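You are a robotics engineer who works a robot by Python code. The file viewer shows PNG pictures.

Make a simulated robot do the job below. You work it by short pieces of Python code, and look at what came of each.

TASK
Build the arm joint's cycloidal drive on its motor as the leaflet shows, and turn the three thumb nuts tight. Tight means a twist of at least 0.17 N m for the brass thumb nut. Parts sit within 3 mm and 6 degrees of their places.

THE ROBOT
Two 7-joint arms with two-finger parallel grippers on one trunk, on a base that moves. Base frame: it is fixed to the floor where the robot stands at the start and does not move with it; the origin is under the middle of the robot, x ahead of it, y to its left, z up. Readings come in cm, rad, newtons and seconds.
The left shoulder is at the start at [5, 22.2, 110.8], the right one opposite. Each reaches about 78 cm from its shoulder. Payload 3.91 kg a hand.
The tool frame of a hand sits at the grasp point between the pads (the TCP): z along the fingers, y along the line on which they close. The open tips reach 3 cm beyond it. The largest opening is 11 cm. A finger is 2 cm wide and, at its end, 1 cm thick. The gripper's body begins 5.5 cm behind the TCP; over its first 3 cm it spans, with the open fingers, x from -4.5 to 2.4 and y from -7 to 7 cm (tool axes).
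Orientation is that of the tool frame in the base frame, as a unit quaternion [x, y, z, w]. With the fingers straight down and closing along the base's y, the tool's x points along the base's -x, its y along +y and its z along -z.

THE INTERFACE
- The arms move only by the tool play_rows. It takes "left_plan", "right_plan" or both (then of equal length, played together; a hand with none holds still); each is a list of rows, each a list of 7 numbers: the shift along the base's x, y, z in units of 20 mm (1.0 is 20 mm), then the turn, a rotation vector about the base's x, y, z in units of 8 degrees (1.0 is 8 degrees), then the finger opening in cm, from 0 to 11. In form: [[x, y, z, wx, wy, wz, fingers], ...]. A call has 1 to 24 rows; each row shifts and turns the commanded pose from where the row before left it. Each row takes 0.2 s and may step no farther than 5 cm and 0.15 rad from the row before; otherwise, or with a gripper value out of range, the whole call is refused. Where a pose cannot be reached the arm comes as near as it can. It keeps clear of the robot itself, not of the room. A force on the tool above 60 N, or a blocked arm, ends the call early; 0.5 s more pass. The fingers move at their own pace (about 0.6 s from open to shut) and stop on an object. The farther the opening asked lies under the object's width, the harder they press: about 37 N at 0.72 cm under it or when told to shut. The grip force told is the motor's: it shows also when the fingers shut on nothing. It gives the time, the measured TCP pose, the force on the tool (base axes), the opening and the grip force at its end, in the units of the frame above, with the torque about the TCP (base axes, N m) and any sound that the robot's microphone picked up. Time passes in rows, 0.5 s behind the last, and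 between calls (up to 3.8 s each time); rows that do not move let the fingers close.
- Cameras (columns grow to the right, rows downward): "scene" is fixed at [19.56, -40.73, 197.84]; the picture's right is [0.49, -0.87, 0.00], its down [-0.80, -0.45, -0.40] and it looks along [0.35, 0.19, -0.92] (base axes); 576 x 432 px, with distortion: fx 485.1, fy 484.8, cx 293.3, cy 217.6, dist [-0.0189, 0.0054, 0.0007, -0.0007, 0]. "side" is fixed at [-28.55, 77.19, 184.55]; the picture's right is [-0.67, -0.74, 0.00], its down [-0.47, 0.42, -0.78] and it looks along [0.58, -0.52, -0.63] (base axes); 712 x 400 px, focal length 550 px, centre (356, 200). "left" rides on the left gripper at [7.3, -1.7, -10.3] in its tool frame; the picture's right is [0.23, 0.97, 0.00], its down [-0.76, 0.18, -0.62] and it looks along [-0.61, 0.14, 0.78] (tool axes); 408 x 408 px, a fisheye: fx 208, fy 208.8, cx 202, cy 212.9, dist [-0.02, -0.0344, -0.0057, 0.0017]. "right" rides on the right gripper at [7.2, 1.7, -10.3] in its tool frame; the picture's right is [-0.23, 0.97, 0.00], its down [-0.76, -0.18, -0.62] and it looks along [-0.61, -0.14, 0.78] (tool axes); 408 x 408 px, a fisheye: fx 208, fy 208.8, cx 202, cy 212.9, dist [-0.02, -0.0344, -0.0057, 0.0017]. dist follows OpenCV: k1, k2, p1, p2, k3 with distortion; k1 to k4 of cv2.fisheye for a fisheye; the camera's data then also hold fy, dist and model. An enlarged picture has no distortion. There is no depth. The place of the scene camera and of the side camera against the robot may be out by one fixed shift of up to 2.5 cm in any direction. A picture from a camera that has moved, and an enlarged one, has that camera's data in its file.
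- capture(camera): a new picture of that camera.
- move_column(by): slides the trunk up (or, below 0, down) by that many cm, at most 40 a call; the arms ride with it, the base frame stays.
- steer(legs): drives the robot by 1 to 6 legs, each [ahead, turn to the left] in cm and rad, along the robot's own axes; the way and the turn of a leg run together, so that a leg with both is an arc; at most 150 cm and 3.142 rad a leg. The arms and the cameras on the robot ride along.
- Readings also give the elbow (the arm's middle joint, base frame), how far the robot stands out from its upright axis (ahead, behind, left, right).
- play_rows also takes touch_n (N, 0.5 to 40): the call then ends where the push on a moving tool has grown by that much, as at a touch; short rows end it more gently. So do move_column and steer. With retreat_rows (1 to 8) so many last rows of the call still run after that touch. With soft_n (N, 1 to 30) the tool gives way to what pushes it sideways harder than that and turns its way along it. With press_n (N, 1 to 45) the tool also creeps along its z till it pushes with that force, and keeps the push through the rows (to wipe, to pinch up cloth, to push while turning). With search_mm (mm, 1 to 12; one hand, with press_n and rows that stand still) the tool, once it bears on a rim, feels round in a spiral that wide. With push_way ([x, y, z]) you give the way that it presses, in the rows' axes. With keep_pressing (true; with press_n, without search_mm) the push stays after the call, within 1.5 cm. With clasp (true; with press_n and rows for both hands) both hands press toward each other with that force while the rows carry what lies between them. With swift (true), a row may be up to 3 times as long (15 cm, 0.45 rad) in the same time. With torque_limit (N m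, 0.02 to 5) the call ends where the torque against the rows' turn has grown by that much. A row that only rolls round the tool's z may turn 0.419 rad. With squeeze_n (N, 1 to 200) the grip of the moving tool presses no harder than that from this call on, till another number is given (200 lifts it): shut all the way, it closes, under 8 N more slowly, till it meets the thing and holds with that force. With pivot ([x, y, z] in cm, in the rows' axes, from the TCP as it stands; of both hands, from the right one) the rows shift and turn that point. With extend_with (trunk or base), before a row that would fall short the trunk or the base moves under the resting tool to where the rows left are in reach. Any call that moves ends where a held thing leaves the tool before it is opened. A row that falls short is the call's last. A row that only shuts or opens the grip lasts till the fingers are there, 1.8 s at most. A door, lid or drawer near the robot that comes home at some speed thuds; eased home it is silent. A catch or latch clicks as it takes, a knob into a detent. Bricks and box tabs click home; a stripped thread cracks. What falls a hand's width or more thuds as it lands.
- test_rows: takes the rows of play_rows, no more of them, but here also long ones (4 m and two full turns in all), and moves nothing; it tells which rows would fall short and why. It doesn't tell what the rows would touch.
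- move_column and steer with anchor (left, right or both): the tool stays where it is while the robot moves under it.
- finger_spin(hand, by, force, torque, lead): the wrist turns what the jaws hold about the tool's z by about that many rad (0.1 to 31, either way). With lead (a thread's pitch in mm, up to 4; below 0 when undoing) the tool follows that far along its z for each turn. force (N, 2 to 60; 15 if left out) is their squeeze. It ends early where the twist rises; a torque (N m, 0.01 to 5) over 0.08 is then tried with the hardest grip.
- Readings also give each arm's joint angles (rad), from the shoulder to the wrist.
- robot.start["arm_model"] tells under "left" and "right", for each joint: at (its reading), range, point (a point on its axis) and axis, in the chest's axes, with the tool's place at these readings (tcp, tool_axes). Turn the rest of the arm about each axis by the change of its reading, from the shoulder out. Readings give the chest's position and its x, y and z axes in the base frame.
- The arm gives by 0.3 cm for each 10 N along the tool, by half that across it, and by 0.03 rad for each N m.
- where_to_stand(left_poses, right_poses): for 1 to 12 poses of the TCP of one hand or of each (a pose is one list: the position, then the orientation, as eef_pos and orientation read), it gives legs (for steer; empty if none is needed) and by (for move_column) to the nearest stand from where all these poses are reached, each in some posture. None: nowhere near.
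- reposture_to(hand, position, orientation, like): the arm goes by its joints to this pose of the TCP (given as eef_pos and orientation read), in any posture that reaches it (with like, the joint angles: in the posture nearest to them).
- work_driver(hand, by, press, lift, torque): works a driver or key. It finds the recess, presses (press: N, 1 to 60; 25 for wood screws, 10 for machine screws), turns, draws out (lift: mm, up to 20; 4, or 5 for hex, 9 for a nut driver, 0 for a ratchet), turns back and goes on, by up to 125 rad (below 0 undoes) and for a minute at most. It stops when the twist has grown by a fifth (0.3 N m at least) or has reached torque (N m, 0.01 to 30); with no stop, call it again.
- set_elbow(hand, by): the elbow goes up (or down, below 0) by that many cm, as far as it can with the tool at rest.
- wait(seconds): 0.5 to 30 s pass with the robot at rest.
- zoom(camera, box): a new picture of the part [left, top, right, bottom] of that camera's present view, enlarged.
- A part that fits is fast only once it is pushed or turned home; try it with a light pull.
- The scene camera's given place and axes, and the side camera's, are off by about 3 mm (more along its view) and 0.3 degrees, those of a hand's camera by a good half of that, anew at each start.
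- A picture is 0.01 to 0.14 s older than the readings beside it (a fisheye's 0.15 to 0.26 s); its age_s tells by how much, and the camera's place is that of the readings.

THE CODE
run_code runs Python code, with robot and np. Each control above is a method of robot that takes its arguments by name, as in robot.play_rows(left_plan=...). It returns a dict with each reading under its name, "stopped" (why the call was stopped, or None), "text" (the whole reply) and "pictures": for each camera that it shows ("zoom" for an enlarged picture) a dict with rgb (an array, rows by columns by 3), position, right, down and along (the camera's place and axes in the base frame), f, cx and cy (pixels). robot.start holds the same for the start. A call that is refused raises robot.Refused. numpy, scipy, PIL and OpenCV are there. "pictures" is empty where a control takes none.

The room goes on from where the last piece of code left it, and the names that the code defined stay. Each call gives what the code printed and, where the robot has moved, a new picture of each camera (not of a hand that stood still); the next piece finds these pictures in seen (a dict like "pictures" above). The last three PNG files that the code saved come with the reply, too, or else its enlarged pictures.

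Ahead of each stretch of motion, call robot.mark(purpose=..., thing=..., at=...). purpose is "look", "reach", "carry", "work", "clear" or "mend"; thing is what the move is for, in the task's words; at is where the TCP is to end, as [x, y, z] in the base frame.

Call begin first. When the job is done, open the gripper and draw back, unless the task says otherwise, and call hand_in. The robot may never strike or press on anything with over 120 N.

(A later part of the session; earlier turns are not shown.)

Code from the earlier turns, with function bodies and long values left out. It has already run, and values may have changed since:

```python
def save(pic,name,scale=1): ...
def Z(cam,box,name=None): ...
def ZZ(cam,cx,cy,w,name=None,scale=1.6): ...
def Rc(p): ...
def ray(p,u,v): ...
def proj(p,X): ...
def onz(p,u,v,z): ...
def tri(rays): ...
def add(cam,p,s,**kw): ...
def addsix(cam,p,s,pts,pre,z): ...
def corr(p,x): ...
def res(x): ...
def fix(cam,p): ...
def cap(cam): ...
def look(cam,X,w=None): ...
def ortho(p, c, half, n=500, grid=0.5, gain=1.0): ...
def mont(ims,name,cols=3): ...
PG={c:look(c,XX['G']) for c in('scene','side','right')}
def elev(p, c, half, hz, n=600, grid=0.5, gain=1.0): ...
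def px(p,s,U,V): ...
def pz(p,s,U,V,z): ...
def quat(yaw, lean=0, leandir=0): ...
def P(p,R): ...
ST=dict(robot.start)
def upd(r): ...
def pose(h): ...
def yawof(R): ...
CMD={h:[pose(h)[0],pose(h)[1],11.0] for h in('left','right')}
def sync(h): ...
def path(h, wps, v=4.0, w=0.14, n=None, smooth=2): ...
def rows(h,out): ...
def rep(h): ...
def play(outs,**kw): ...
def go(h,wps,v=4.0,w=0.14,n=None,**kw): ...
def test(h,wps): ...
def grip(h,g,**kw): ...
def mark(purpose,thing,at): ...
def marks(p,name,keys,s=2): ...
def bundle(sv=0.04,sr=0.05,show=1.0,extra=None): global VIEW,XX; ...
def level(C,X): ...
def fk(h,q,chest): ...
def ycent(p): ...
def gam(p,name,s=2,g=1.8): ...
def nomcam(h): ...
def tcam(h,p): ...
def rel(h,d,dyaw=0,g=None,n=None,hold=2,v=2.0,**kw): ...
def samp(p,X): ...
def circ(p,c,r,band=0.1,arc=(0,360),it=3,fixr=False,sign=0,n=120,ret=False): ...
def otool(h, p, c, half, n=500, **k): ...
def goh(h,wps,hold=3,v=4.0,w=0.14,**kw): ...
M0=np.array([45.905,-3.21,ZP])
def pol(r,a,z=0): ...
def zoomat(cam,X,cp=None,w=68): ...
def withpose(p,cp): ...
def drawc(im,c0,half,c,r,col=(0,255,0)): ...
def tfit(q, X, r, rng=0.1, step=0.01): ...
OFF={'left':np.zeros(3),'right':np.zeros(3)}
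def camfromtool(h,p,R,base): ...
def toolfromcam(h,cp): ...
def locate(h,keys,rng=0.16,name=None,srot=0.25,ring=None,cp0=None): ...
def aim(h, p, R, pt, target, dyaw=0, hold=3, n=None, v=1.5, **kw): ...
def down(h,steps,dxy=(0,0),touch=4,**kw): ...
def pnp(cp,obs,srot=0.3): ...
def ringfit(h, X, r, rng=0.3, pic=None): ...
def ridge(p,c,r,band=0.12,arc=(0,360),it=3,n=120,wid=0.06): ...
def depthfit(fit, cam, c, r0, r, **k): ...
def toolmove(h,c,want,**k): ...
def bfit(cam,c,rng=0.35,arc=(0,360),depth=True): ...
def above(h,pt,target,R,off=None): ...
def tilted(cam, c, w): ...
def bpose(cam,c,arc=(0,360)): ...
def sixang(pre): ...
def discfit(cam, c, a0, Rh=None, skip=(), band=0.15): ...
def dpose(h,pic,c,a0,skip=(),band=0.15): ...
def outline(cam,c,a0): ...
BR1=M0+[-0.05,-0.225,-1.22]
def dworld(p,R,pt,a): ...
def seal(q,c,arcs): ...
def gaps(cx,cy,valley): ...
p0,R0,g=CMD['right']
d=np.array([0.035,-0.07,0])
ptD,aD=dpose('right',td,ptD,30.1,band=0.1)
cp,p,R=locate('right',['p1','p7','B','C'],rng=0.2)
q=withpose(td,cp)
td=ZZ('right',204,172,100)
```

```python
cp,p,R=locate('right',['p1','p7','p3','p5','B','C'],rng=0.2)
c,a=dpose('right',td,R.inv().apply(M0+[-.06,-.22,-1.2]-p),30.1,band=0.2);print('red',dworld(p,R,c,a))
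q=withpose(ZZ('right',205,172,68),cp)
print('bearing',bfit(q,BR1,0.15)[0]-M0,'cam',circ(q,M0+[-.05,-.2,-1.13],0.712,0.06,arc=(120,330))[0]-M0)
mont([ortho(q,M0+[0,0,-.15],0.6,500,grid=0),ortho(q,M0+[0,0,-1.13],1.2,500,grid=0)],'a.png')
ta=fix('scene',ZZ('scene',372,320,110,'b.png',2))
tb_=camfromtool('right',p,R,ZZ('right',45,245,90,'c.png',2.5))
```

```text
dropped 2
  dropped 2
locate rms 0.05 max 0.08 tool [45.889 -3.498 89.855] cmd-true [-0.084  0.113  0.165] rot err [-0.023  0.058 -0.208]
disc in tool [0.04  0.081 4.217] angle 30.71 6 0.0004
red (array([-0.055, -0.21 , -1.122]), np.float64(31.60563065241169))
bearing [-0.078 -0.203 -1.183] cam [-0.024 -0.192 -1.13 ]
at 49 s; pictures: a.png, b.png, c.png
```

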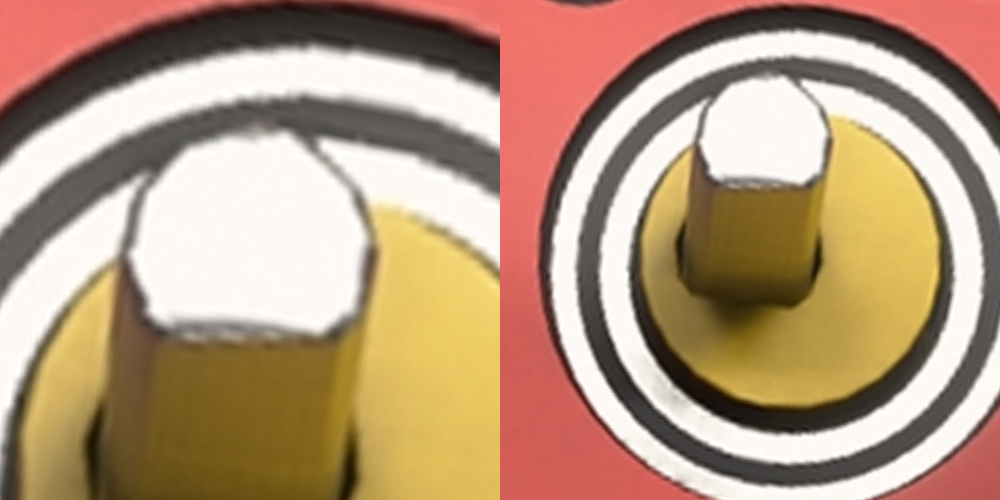

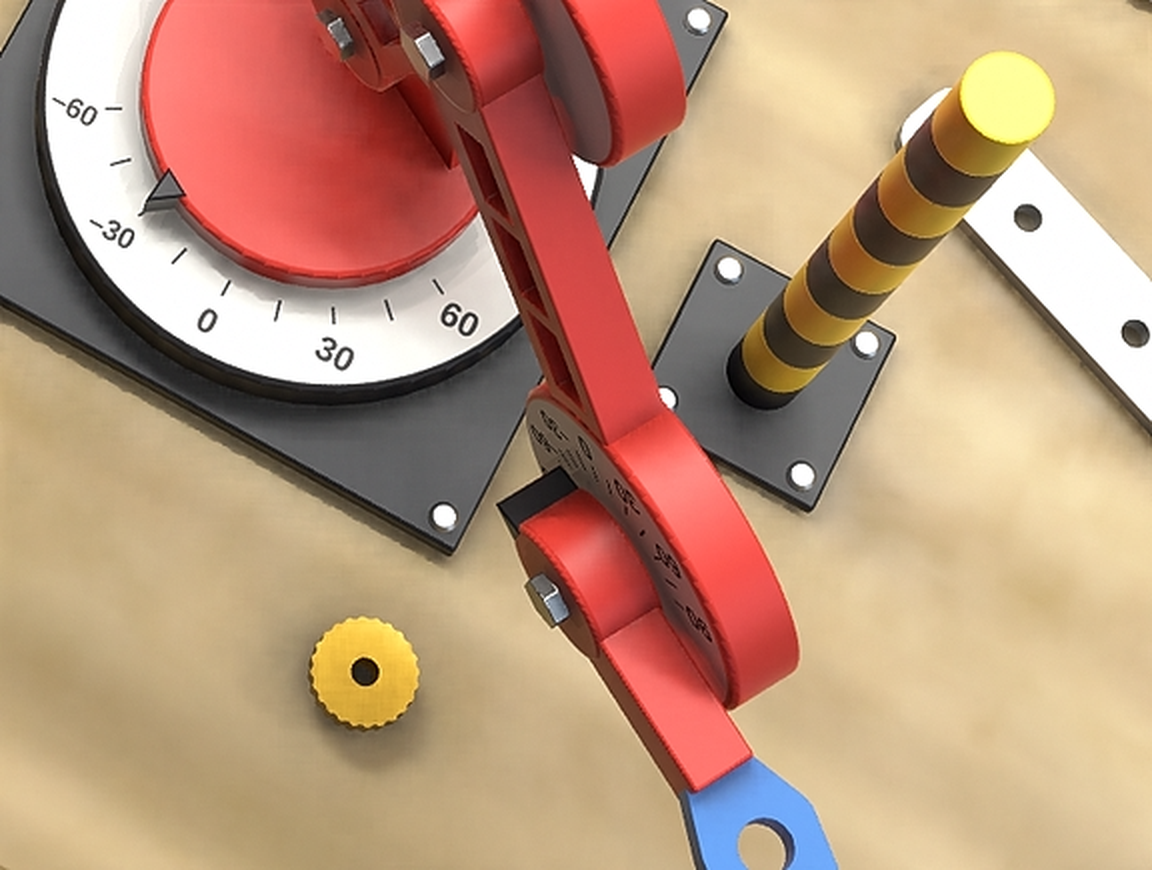

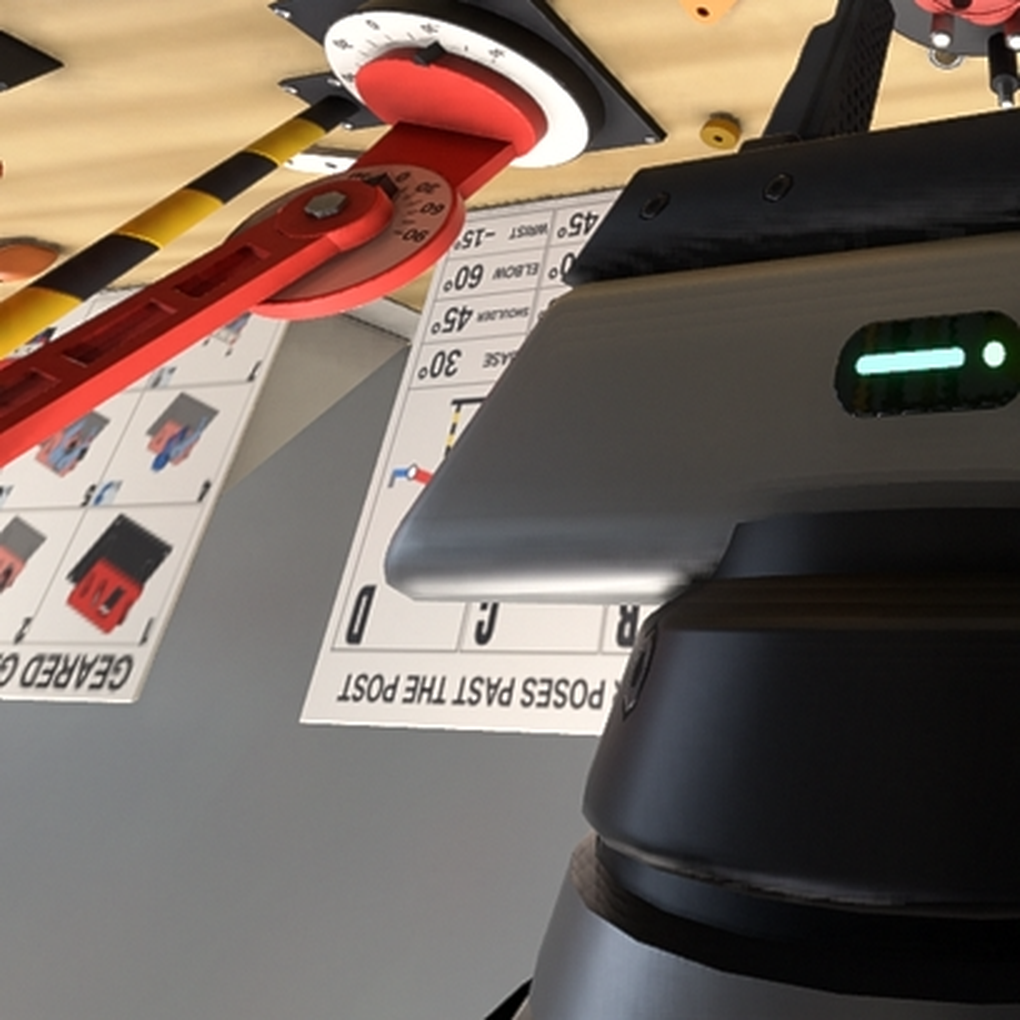

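```python
print('wrist hex',[pz(ta,2,547,600,z) for z in(91,92.5,94)],'tip',pz(ta,2,765,845,92),'post',pz(ta,2,1007,97,101))
gs=circ(fix('scene',PG['scene']['raw']),[40.5,-32.45,78.9],0.712,0.12);print(gs);GC=gs[0]
def approach(h,wps,T,R,g,v=4.0,tail=(1.3,0.8,0.4,0.15,0,0,0),top=2):
    o=path(h,wps+[(np.array(T)+[0,0,top],R,g)],v=v)
    return o+[[np.array(T)+[0,0,dz],R,g] for dz in tail]
p0=CMD['right'][0];OFF['right']=np.array([-0.05,0.08,0.13])
T=GC+OFF['right']+[0,0,4.6]
mark('reach','green cam',GC+[0,0,2.4])
r=play({'right':approach('right',[(p0+[0,0,3],None,6.1),(p0+[-0.5,-2,5],None,5.5),([40,-26,93],quat(-28),3.2),(T+[0,0.3,5],quat(-30),3.0)],T,quat(-30),3.0)})
tg=ZZ('right',204,168,68);tq=tcam('right',tg)
c,inl=depthfit(circ,tq,[0,0,4.6],0.712,0.712,band=0.3);print(c,inl)
mont([drawc(otool('right',tg,[0,0,c[2]],1.3,600),[0,0],1.3,c,0.712)],'a.png')
```

```text
wrist hex [array([ 42.298, -45.82 ,  91.   ]), array([ 41.979, -45.741,  92.5  ]), array([ 41.66 , -45.663,  94.   ])] tip [ 39.879 -51.771  92.   ] post [ 53.378 -48.844 101.   ]
(array([ 40.545, -32.461,  78.9  ]), 0.7439, 0.61)
right t=52.9 pos [ 40.61 -32.45  83.54] err [ 0.115 -0.069 -0.09 ] yaw -30.3 rerr [ 0.31  0.27 -0.27] F [-0.8, 0.3, 0.0] M [0.0, 0.0, 0.01] w 2.98 0.1 
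   q [1.265, 1.182, -1.496, 1.862, -1.737, 1.405, -1.925] elb [17.62, -49.05, 107.57] chest [0.05, 0.0, 111.43]
stopped: None ["right joints allow a turn about the tool's z of: [4.887, -1.047]"]
[-0.826 -0.311  6.458] 0.41
at 53 s; pictures: scene, right, side, a.png
```

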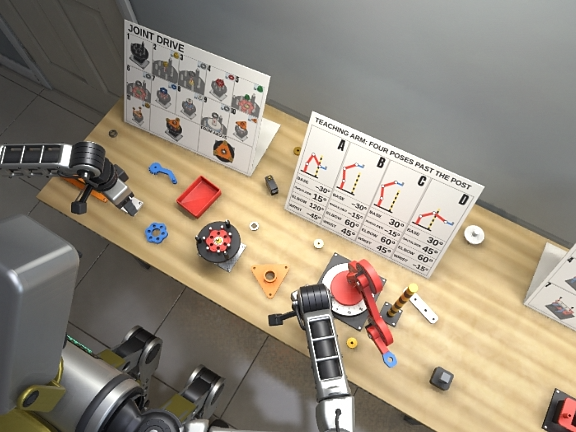

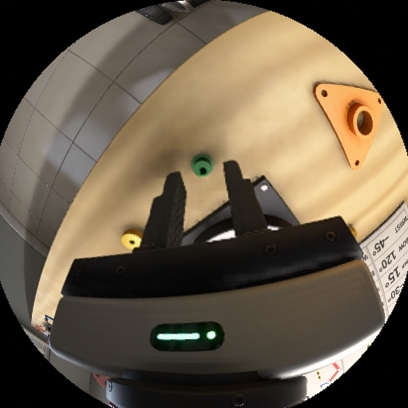

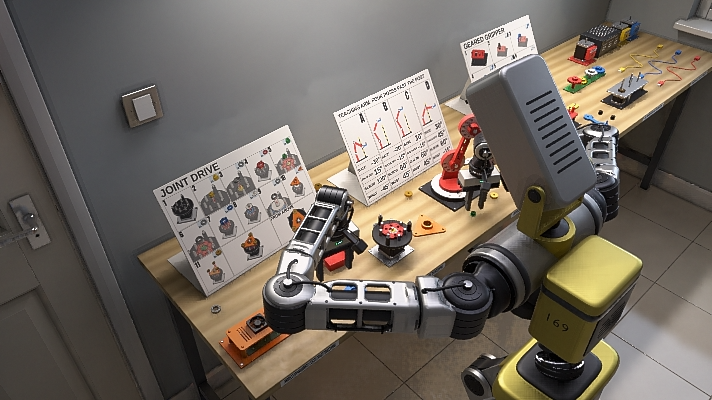

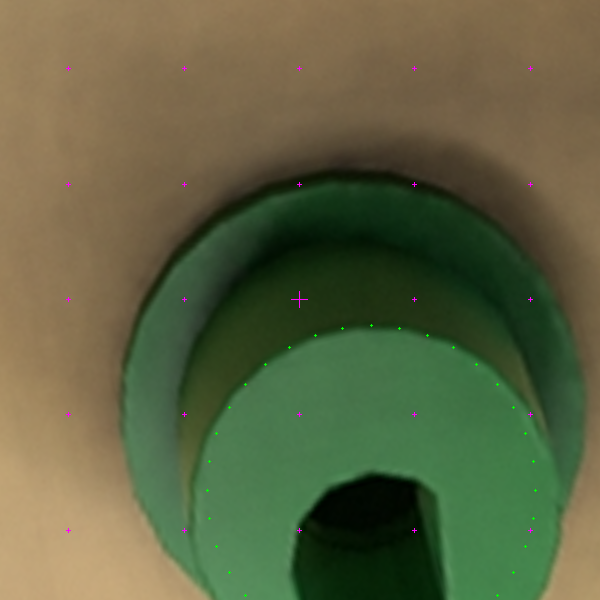

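```python
def cfit(cam,c,r,rng=0.35,arc=(0,360)):
    c=np.array(c,float);a=np.radians(np.linspace(*arc,48,endpoint=False));e=np.c_[np.cos(a),np.sin(a),0*a]
    g=np.arange(-rng,rng+1e-9,0.02);D=np.array([[i,j,0] for i in g for j in g])
    I=[samp(cam,c+D[:,None,:]+e[None]*(r+d)) for d in(-0.1,-0.03,0.03)]
    s=np.sqrt(np.linalg.norm(I[2]-I[1],axis=2)).mean(1)-np.sqrt(np.linalg.norm(I[1]-I[0],axis=2)).mean(1);c=c+D[s.argmax()]
    return depthfit(circ,cam,c,r,r,band=0.05,arc=arc)
c,inl=cfit(tq,[0,0,4.6],0.712);print(c,inl)
if inl>0.8 and abs(c[2]-4.6)<0.3:
    r=toolmove('right',c+CMD['right'][1].inv().apply([0.05,-0.03,0]),[0,0,2.38],g=2.6,n=4,hold=3)
    tg=ZZ('right',204,178,68);tq=tcam('right',tg);c,inl=cfit(tq,[0,0,2.4],0.712);print(c,inl)
mont([drawc(otool('right',tg,[0,0,c[2]],1.3,600),[0,0],1.3,c,0.712)],'a.png')
```

```text
[-0.029 -0.128  4.615] 0.97
right t=54.6 pos [ 40.49 -32.68  81.32] err [-0.016 -0.144 -0.075] yaw -30.3 rerr [ 0.31  0.27 -0.27] F [-0.2, 0.4, 0.1] M [0.0, -0.02, 0.03] w 2.66 0.1 
   q [1.23, 1.175, -1.508, 1.841, -1.761, 1.367, -1.934] elb [17.51, -49.01, 106.62] chest [-0.02, -0.0, 110.83]
stopped: None ["right joints allow a turn about the tool's z of: [4.887, -1.047]"]
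[0.021 0.107 2.38 ] 0.99
at 55 s; pictures: scene, right, side, a.png
```

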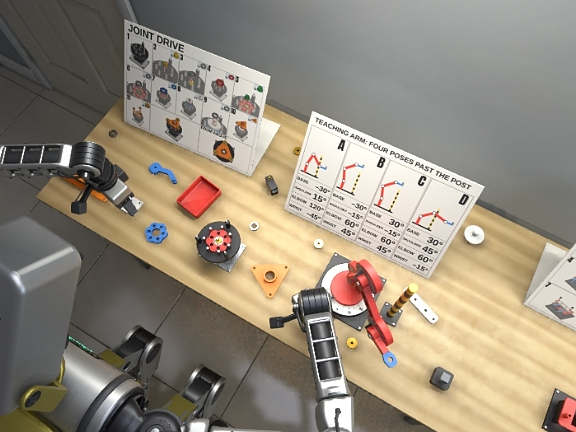

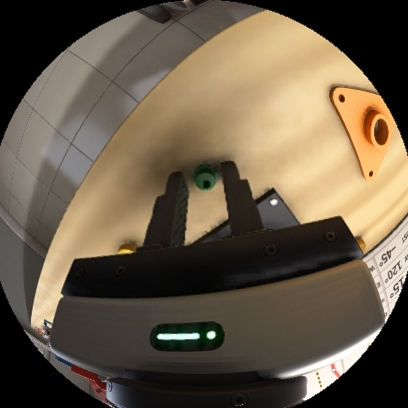

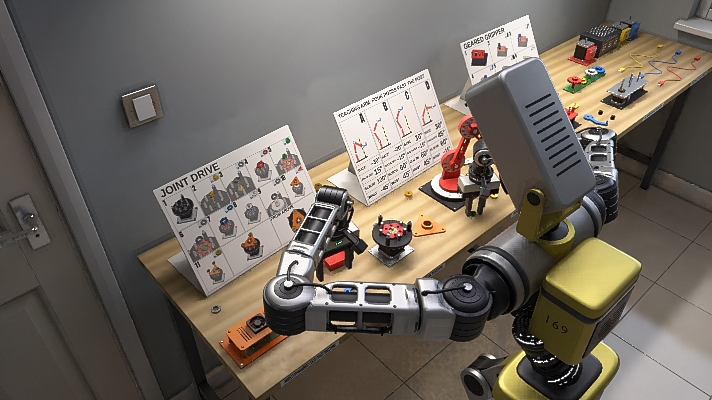

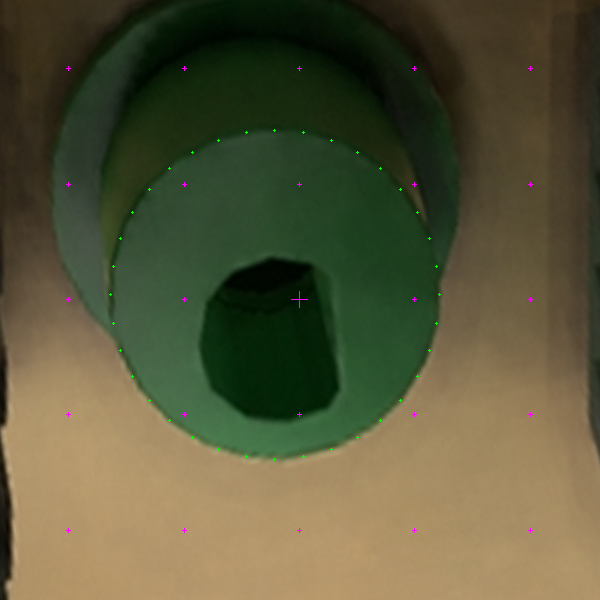

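```python
p0,R0,_=CMD['right'];p1=p0+R0.apply([0,0.09,0])
r=play({'right':[[p1,R0,2.2],[p1,R0,0]]},squeeze_n=20)
tg=ZZ('right',204,178,68);tq=tcam('right',tg);c,inl=cfit(tq,[0,0,2.38],0.712,0.2,arc=(150,400));print(c,inl)
if ST['right_gripper_width']>1.2:
    R1=quat(-86);hole=np.array([c[0]-0.2,c[1]-0.017,2.38])
    T=above('right',hole,[M0[0],M0[1],86.61+0.45+1.0],R1)
    mark('carry','green cam',[T[0],T[1],89.2])
    r=play({'right':approach('right',[(p1+[0,0.3,6],None,None),([41,-22,94],quat(-45),None),(T+[-0.3,-1.5,4],R1,None)],T,R1,0,tail=(1.3,0.8,0.4,0.15,0,0,0,0))})
    gam(ZZ('right',204,172,150),'a.png',2.5,1.3)
```

```text
right t=55.8 pos [ 40.57 -32.55  81.28] err [ 0.019 -0.092 -0.115] yaw -30.3 rerr [ 0.31  0.27 -0.27] F [0.1, -0.1, -0.2] M [0.02, 0.0, -0.01] w 1.38 18.5 
   q [1.232, 1.171, -1.508, 1.841, -1.761, 1.367, -1.93] elb [18.05, -48.78, 106.66] chest [-0.02, -0.0, 110.83]
stopped: None ["right joints allow a turn about the tool's z of: [4.887, -1.047]"]
[0.097 0.009 2.225] 0.88
right t=60.1 pos [46.05 -3.05 90.59] err [ 0.195 -0.024  0.02 ] yaw -86.0 rerr [ 0.25 -0.23 -0.03] F [0.2, 0.3, 0.7] M [0.01, 0.01, -0.01] w 1.38 17.8 
   q [1.47, 0.304, -1.466, 1.518, -1.674, 1.635, -0.435] elb [33.92, -29.24, 107.93] chest [0.02, -0.14, 110.49]
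stopped: None ["right joints allow a turn about the tool's z of: [3.491, -2.443]"]
at 60 s; pictures: scene, right, side, a.png
```

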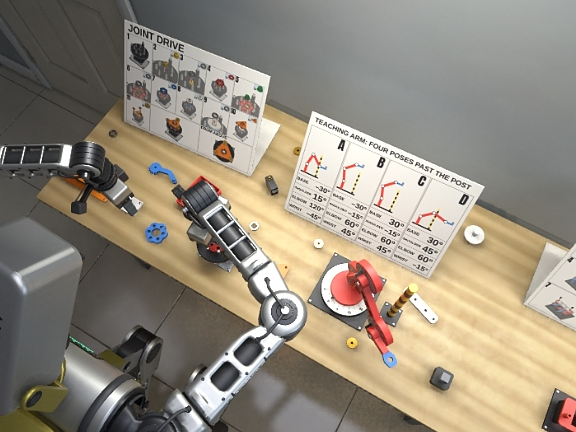

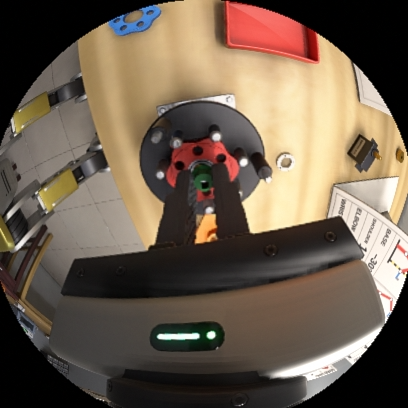

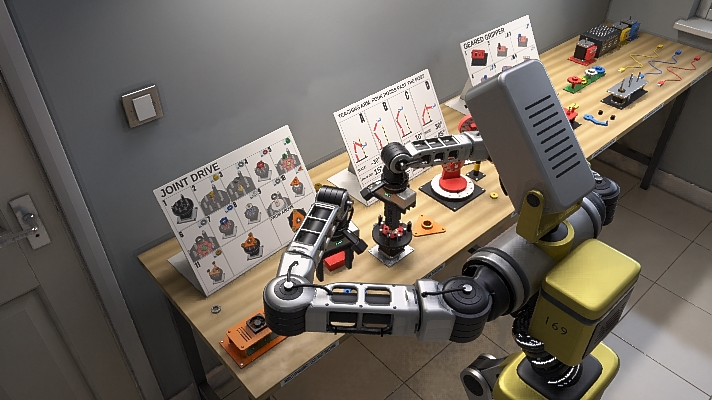

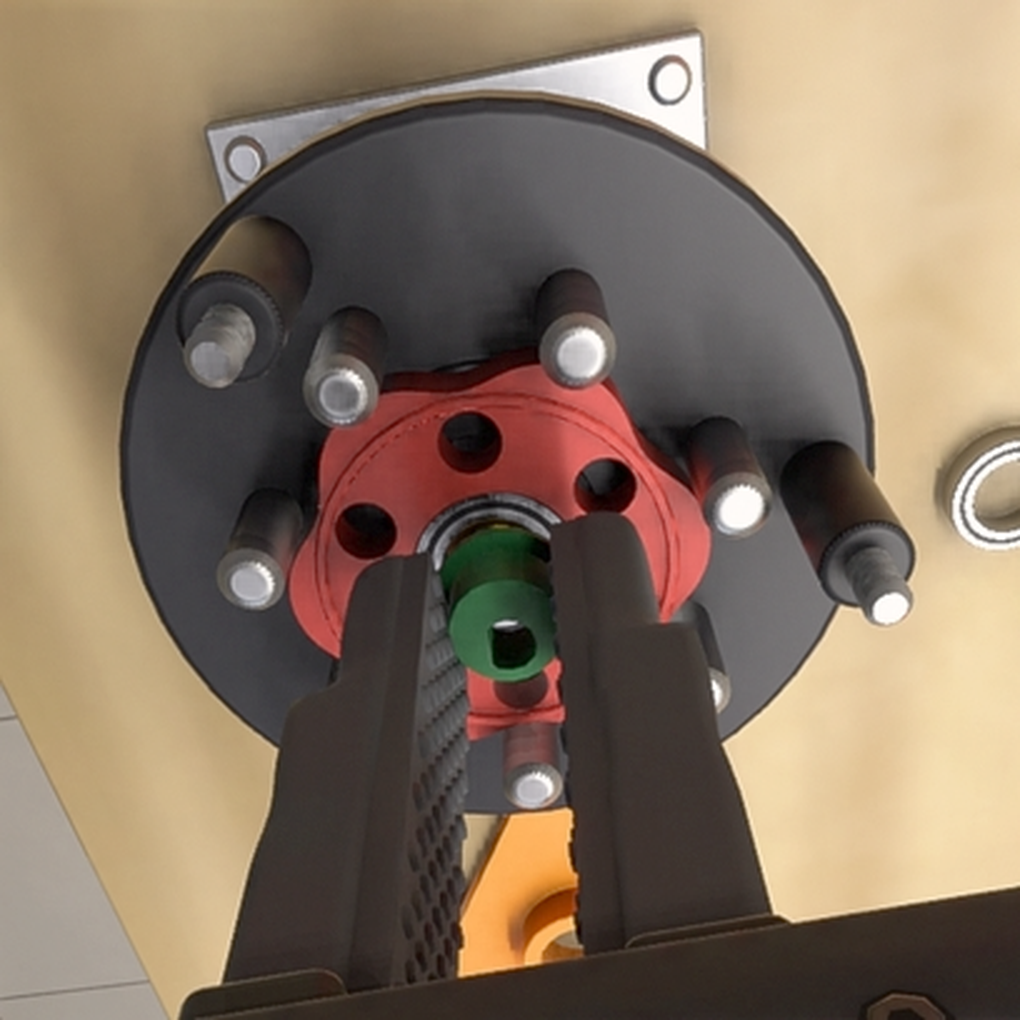

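```python
KG=['p1','p2','p3','p4','p6','A','B']
cp,p,R=locate('right',KG,rng=0.3,name='b.png')
tg=ZZ('right',204,178,68);tq=tcam('right',tg)
c=circ(tq,[0.0,0,2.38],0.712,0.12,arc=(-20,215));hc=circ(tq,c[0]+[-0.2,-0.01,0],0.345,0.06,arc=(-40,210));print(c,hc)
print('hole',p+R.apply(hc[0])-M0)
mont([drawc(drawc(otool('right',tg,[0,0,2.38],1.3,600,gain=1.6),[0,0],1.3,c[0],c[1]),[0,0],1.3,hc[0],hc[1])],'a.png')
```

```text
dropped 3
  dropped 2
locate rms 0.38 max 0.63 tool [46.048 -3.007 90.395] cmd-true [-0.193 -0.019  0.175] rot err [ 0.059 -0.141 -0.079]
(array([ 0.001, -0.024,  2.38 ]), 0.7139, 0.78) (array([-0.198, -0.032,  2.38 ]), 0.3503, 0.96)
hole [0.131 0.006 1.255]
at 60 s; pictures: b.png, a.png
```

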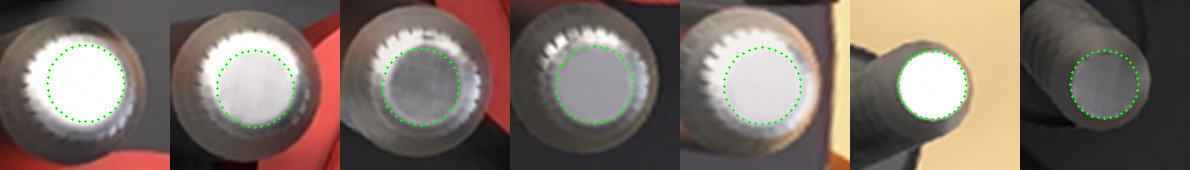

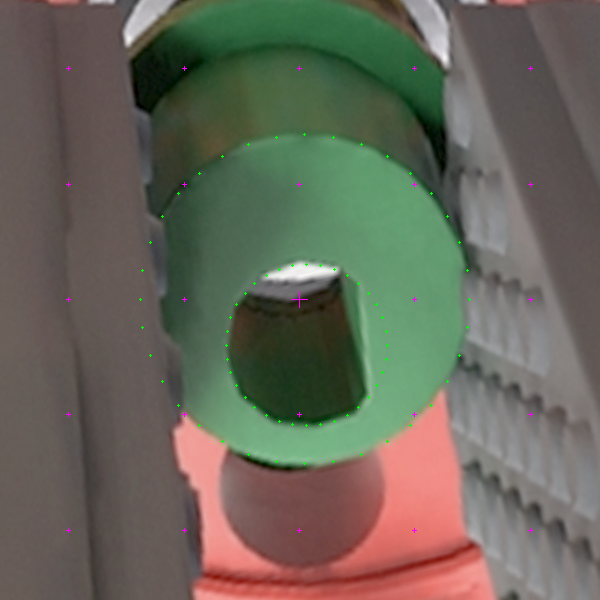

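```python
hole=hc[0].copy()
r=rel('right',[-0.06,0.0,-0.3],n=3,hold=3)
cp,p,R=locate('right',KG,rng=0.2)
print('hole',p+R.apply(hole)-M0)
gam(ZZ('right',204,178,68),'a.png',1.5,1.5)
```

```text
right t=61.4 pos [45.85 -3.03 90.37] err [ 0.055 -0.004  0.1  ] yaw -86.0 rerr [ 0.25 -0.23 -0.03] F [0.2, 0.3, 0.3] M [-0.01, 0.02, 0.01] w 1.38 18.2 
   q [1.464, 0.307, -1.468, 1.525, -1.677, 1.63, -0.431] elb [33.78, -29.23, 107.75] chest [0.02, -0.14, 110.49]
stopped: None ["right joints allow a turn about the tool's z of: [3.491, -2.443]"]
  dropped 3
  dropped 2
locate rms 0.40 max 0.71 tool [45.916 -3.106 90.166] cmd-true [-0.121  0.08   0.104] rot err [-0.029 -0.265 -0.088]
hole [ 0.004 -0.096  1.026]
at 61 s; pictures: scene, side, a.png
```

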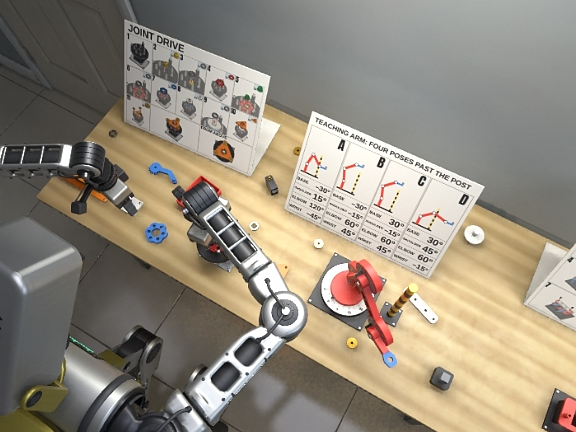

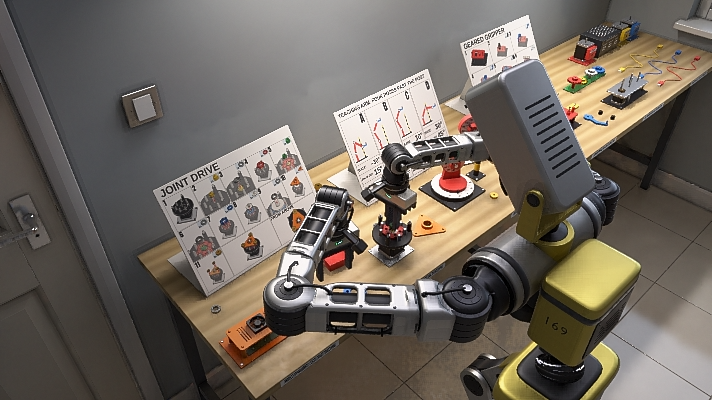

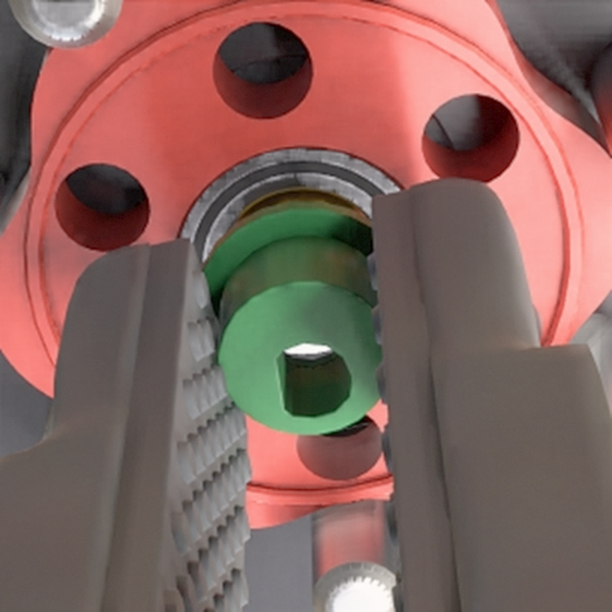

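```python
r=down('right',[0.0,0.05,0.1,0.1,0.12,0.15,0.2,0.2,0.15,0.12,0.12,0.12],(0.01,0.075))
cp,p,R=locate('right',KG,rng=0.3)
tg=ZZ('right',204,178,68);tq=tcam('right',tg)
c=circ(tq,[0.0,-0.02,2.38],0.712,0.08,arc=(-20,215));print(c)
print('hole',p+R.apply(hole)-M0)
gam(tg,'a.png',1.5,1.5)
```

```text
right t=64.2 pos [45.84 -3.21 89.07] err [ 0.035 -0.259  0.23 ] yaw -86.0 rerr [ 0.25 -0.23 -0.03] F [0.1, -0.4, 0.1] M [0.02, 0.0, -0.01] w 1.38 17.5 
   q [1.445, 0.307, -1.482, 1.524, -1.695, 1.611, -0.431] elb [33.79, -29.22, 107.11] chest [0.02, -0.14, 110.49]
stopped: stopped in row 11 (right hand): the force on the tool changed by as much as was asked; the commanded pose now lies on the row's line, as far along as the tool got ["right joints allow a turn about the tool's z of: [3.491, -2.443]", "stopped in row 11 (right hand): the force on the tool changed by as much as was asked; the commanded pose now lies on the row's line, as far along as the tool got"]
  dropped 2
  dropped 2
locate rms 0.41 max 0.82 tool [45.899 -3.061 88.956] cmd-true [-0.059 -0.149  0.114] rot err [ 0.201  0.157 -0.195]
(array([-0.004, -0.028,  2.38 ]), 0.7228, 0.75)
hole [-0.022 -0.032 -0.185]
at 64 s; pictures: scene, right, side, a.png
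```

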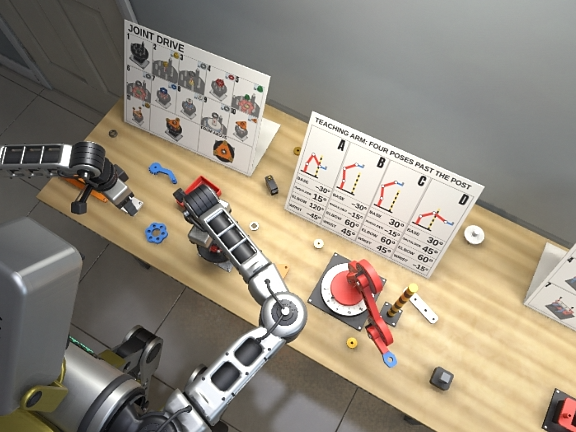

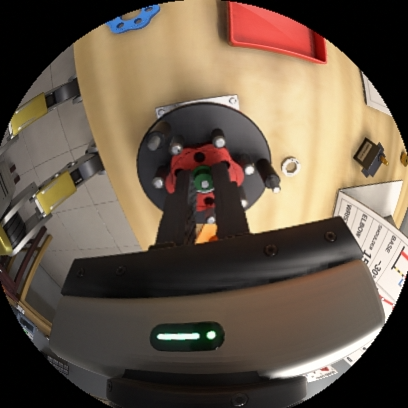

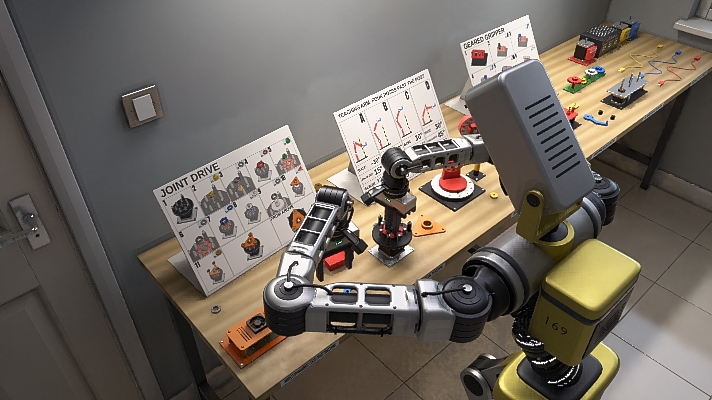

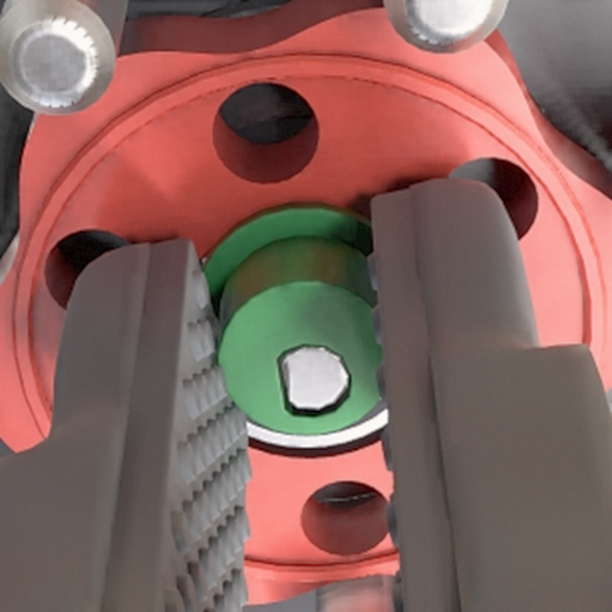

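```python
CMD['right'][0][:2]=[45.805,-2.951];CMD['right'][1]=quat(-86)
def down(h,steps,dxy=(0,0),touch=4,**kw):
    p0,R0,g=CMD[h];o=[];z=0
    for s in steps:
        z+=s;o.append([p0+[dxy[0],dxy[1],-z],R0,g])
    r=play({h:o},touch_n=touch,**kw)
    CMD[h][0][:2]=p0[:2]+np.array(dxy);CMD[h][1]=R0
    return r
OFF['right']=np.array([-0.09,0.06,0.12])
p0,R0,_=CMD['right']
mark('clear','green cam',p0+[0,0,5])
r=play({'right':[[p0,R0,2.3]]*2})
B1=np.array([55.672,-7.053,78.571]);T=B1+OFF['right']+[0,0,4.5]
mark('reach','bearing',B1+[0,0,2.5])
r=play({'right':approach('right',[(p0+[0,0,2.5],None,2.3),(p0+[1,-0.3,5],None,3),([54.8,-6.7,93],quat(-45),3.5),(T+[0,0,6],None,3.5)],T,quat(-45),3.5,v=3.5)})
tb=ZZ('right',204,168,68);c,inl=bfit(tcam('right',tb),[0,0,4.5]);print(c,inl)
gam(tb,'a.png',1.5,1.2)
q=look('side',M0);print('green side',circ(q,M0+[0,.2,-.1],0.712,0.12)[0]-M0)
```

```text
right t=65.0 pos [45.84 -3.21 89.06] err [ 0.035 -0.259 -0.01 ] yaw -86.0 rerr [ 0.25 -0.23 -0.03] F [0.1, 0.3, -0.2] M [0.01, 0.04, -0.01] w 2.25 0.1 
   q [1.445, 0.307, -1.482, 1.524, -1.695, 1.611, -0.431] elb [33.79, -29.22, 107.11] chest [0.02, -0.14, 110.49]
stopped: None ["right joints allow a turn about the tool's z of: [3.491, -2.443]"]
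right t=68.6 pos [55.77 -7.04 83.14] err [ 0.188 -0.047 -0.051] yaw -45.3 rerr [ 0.09  0.21 -0.28] F [0.2, 0.4, 0.1] M [0.0, -0.01, 0.0] w 3.46 0.0 
   q [1.389, 0.192, -1.527, 0.972, -1.719, 1.478, -1.569] elb [33.72, -25.7, 105.52] chest [0.02, -0.14, 110.49]
stopped: None ["right joints allow a turn about the tool's z of: [4.538, -1.396]"]
[-0.004  0.058  4.637] 1.0
green side [-0.    0.14 -0.1 ]
at 69 s; pictures: scene, right, side, a.png
```

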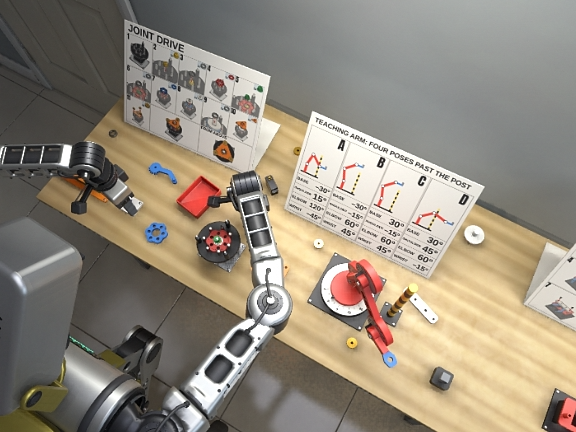

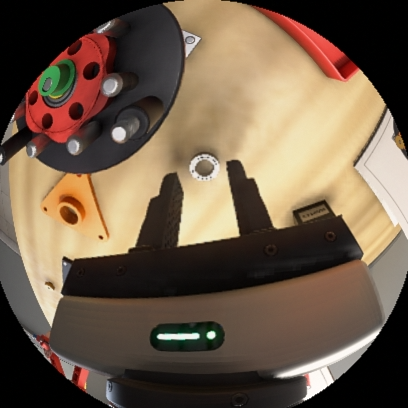

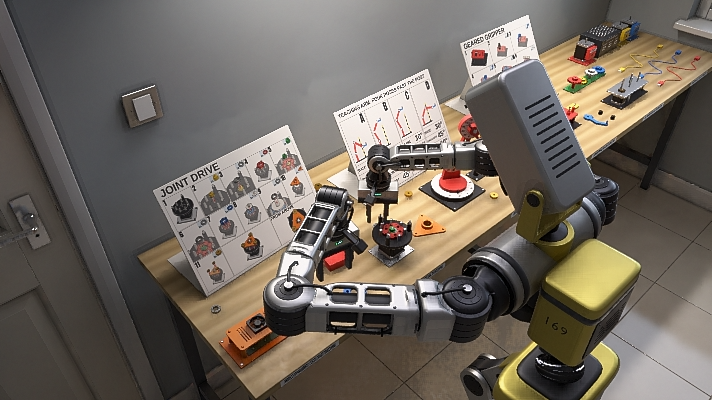

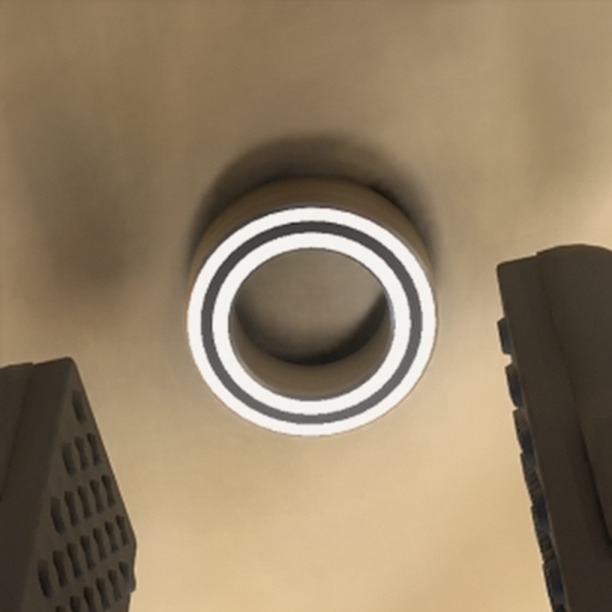

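```python
q=look('scene',M0);print('green scene',circ(q,M0+[0,.18,-.1],0.712,0.12))
r=toolmove('right',c+CMD['right'][1].inv().apply([0.08,0,0]),[0,0,2.48],g=3.0,n=4,hold=2)
tb=ZZ('right',204,178,68);c,inl=bfit(tcam('right',tb),[0,0,2.5]);print(c,inl)
assert abs(c[0])<0.25 and abs(c[1])<0.22 and 2.35<c[2]<2.62
r=grip('right',0,squeeze_n=20)
tb=ZZ('right',204,178,68);pt,inl=bfit(tcam('right',tb),c*[1,0,1],0.2);print(pt,inl)
assert ST['right_gripper_width']>2.1
CAM2=M0+[0.0,0.17,-0.16];p0=CMD['right'][0];R1=quat(-90)
T=above('right',pt,CAM2+[0,0,0.69+0.5],R1)
mark('carry','bearing',[T[0],T[1],89.0])
r=play({'right':approach('right',[(p0+[0,0,6],None,None),([54.5,-6.5,93],None,None),(T+[1.2,-0.5,3.8],R1,None)],T,R1,0,v=3.5,tail=(1.3,0.8,0.4,0.15,0,0,0,0))})
KG2=['p1','p2','p3','p4','p6','A','B']
cp,p,R=locate('right',KG2,rng=0.3,name='b.png')
tb=ZZ('right',204,176,68);pt,tl,_=bpose(tcam('right',tb),pt);print(pt,tl,'bearing',p+R.apply(pt)-M0)
q=withpose(tb,cp);mont([drawc(ortho(q,CAM2,1.8,600,gain=1.3),CAM2,1.8,CAM2,0.712)],'a.png')
```

```text
green scene (array([45.879, -3.003, 86.66 ]), 0.7099, 0.97)
right t=70.3 pos [55.78 -6.88 81.14] err [0.075 0.075 0.106] yaw -45.2 rerr [ 0.19  0.17 -0.18] F [1.0, -0.2, 0.4] M [0.0, -0.01, 0.02] w 3.01 0.0 
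   q [1.354, 0.173, -1.539, 0.932, -1.733, 1.438, -1.588] elb [33.85, -25.34, 104.18] chest [0.02, -0.14, 110.49]
stopped: None ["right joints allow a turn about the tool's z of: [4.712, -1.396]"]
[-0.034 -0.111  2.453] 1.0
right t=71.1 pos [55.78 -6.89 81.14] err [0.075 0.065 0.106] yaw -45.2 rerr [ 0.19  0.17 -0.18] F [-0.6, 0.4, 1.6] M [-0.01, -0.01, 0.01] w 2.33 18.3 
   q [1.354, 0.173, -1.539, 0.932, -1.733, 1.438, -1.587] elb [33.85, -25.34, 104.18] chest [0.02, -0.14, 110.49]
stopped: None ["right joints allow a turn about the tool's z of: [4.712, -1.396]"]
[-0.031  0.001  2.441] 1.0
right t=75.2 pos [45.98 -3.01 90.52] err [ 0.166 -0.061  0.169] yaw -89.8 rerr [ 0.16 -0.16  0.16] F [-0.1, 0.5, 0.6] M [0.01, 0.02, -0.01] w 2.33 17.9 
   q [1.475, 0.305, -1.475, 1.524, -1.667, 1.63, -0.361] elb [33.83, -29.3, 107.89] chest [0.02, -0.14, 110.49]
stopped: None ["right joints allow a turn about the tool's z of: [3.491, -2.618]"]
  dropped 3
  dropped 1
locate rms 0.48 max 0.78 tool [45.911 -3.046 90.379] cmd-true [-0.097  0.098 -0.028] rot err [ 0.165 -0.077 -0.096]
[-0.029 -0.005  2.439] -0.2 bearing [0.005 0.142 1.18 ]
at 75 s; pictures: scene, right, side, b.png, a.png
```

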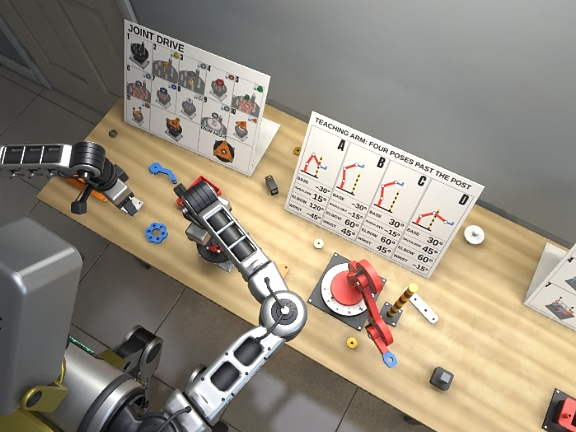

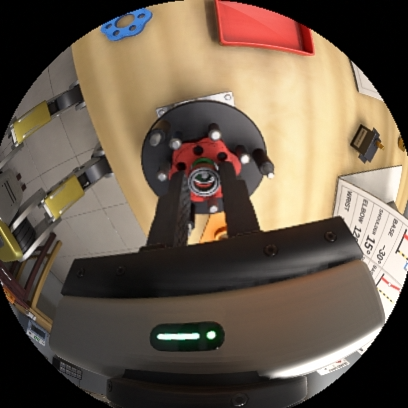

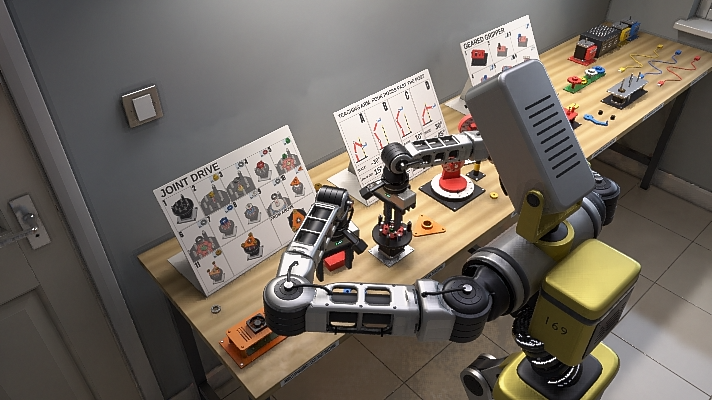

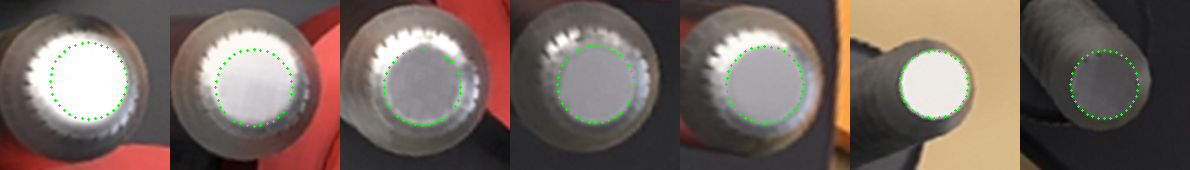

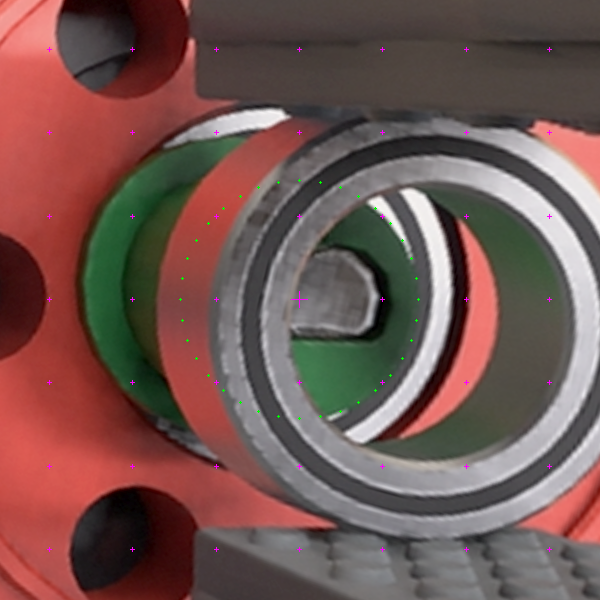

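```python
r=rel('right',[-0.01,0.02,-0.47],n=3,hold=3)
cp,p,R=locate('right',KG2,rng=0.2)
tb=ZZ('right',204,176,68);q=withpose(tb,cp);g2=circ(q,CAM2,0.712,0.08,arc=(215,325),fixr=True);print(g2[0]-M0,g2[2])
b=p+R.apply(pt);print('bearing',b-M0)
d=(CAM2+g2[0])[:2]/2-b[:2];print('need',d)
mont([drawc(ortho(q,CAM2,1.8,600,gain=1.3),CAM2,1.8,g2[0],0.712)],'a.png')
if np.abs(d).max()<0.12:
    r=down('right',[0.0,0.06,0.1,0.1,0.12,0.15,0.15,0.15,0.12,0.12,0.12],d*0.8)
    cp,p,R=locate('right',['p1','p2','p3','p6','A','B'],rng=0.3)
    tb=ZZ('right',204,176,68);pt,tl,_=bpose(tcam('right',tb),pt);print(pt,tl,'bearing',p+R.apply(pt)-M0)
    gam(tb,'b.png',1.5,1.3)
```

```text
right t=76.5 pos [45.96 -2.97 89.99] err [ 0.156 -0.041  0.109] yaw -89.8 rerr [ 0.16 -0.16  0.16] F [-0.2, 0.0, 0.0] M [-0.04, -0.04, 0.01] w 2.33 18.1 
   q [1.466, 0.302, -1.48, 1.518, -1.676, 1.621, -0.363] elb [33.99, -29.27, 107.65] chest [0.02, -0.14, 110.49]
stopped: None ["right joints allow a turn about the tool's z of: [3.491, -2.618]"]
  dropped 2
  dropped 1
locate rms 0.31 max 0.67 tool [45.962 -2.958 89.839] cmd-true [-0.159  0.03   0.042] rot err [ 0.165 -0.03  -0.052]
[-0.005  0.171 -0.16 ] 0.97
bearing [0.054 0.23  0.64 ]
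need [-0.057 -0.059]
right t=78.3 pos [45.77 -3.06 89.89] err [ 0.011 -0.084  1.199] yaw -89.8 rerr [ 0.16 -0.16  0.16] F [-0.1, 1.2, 0.7] M [0.02, -0.02, 0.01] w 2.33 18.0 
   q [1.464, 0.305, -1.482, 1.522, -1.677, 1.62, -0.363] elb [33.84, -29.26, 107.79] chest [0.01, -0.14, 110.49]
stopped: stopped in row 6 (right hand): the force on the tool changed by as much as was asked; the commanded pose now lies on the row's line, as far along as the tool got ["right joints allow a turn about the tool's z of: [3.491, -2.618]", "stopped in row 6 (right hand): the force on the tool changed by as much as was asked; the commanded pose now lies on the row's line, as far along as the tool got"]
  dropped 2
  dropped 2
locate rms 0.27 max 0.49 tool [45.906 -3.025 89.731] cmd-true [-0.147  0.048  0.159] rot err [ 0.019 -0.125 -0.014]
[-0.033 -0.005  2.442] 0.3 bearing [0.001 0.153 0.529]
at 78 s; pictures: scene, right, side, a.png, b.png
```

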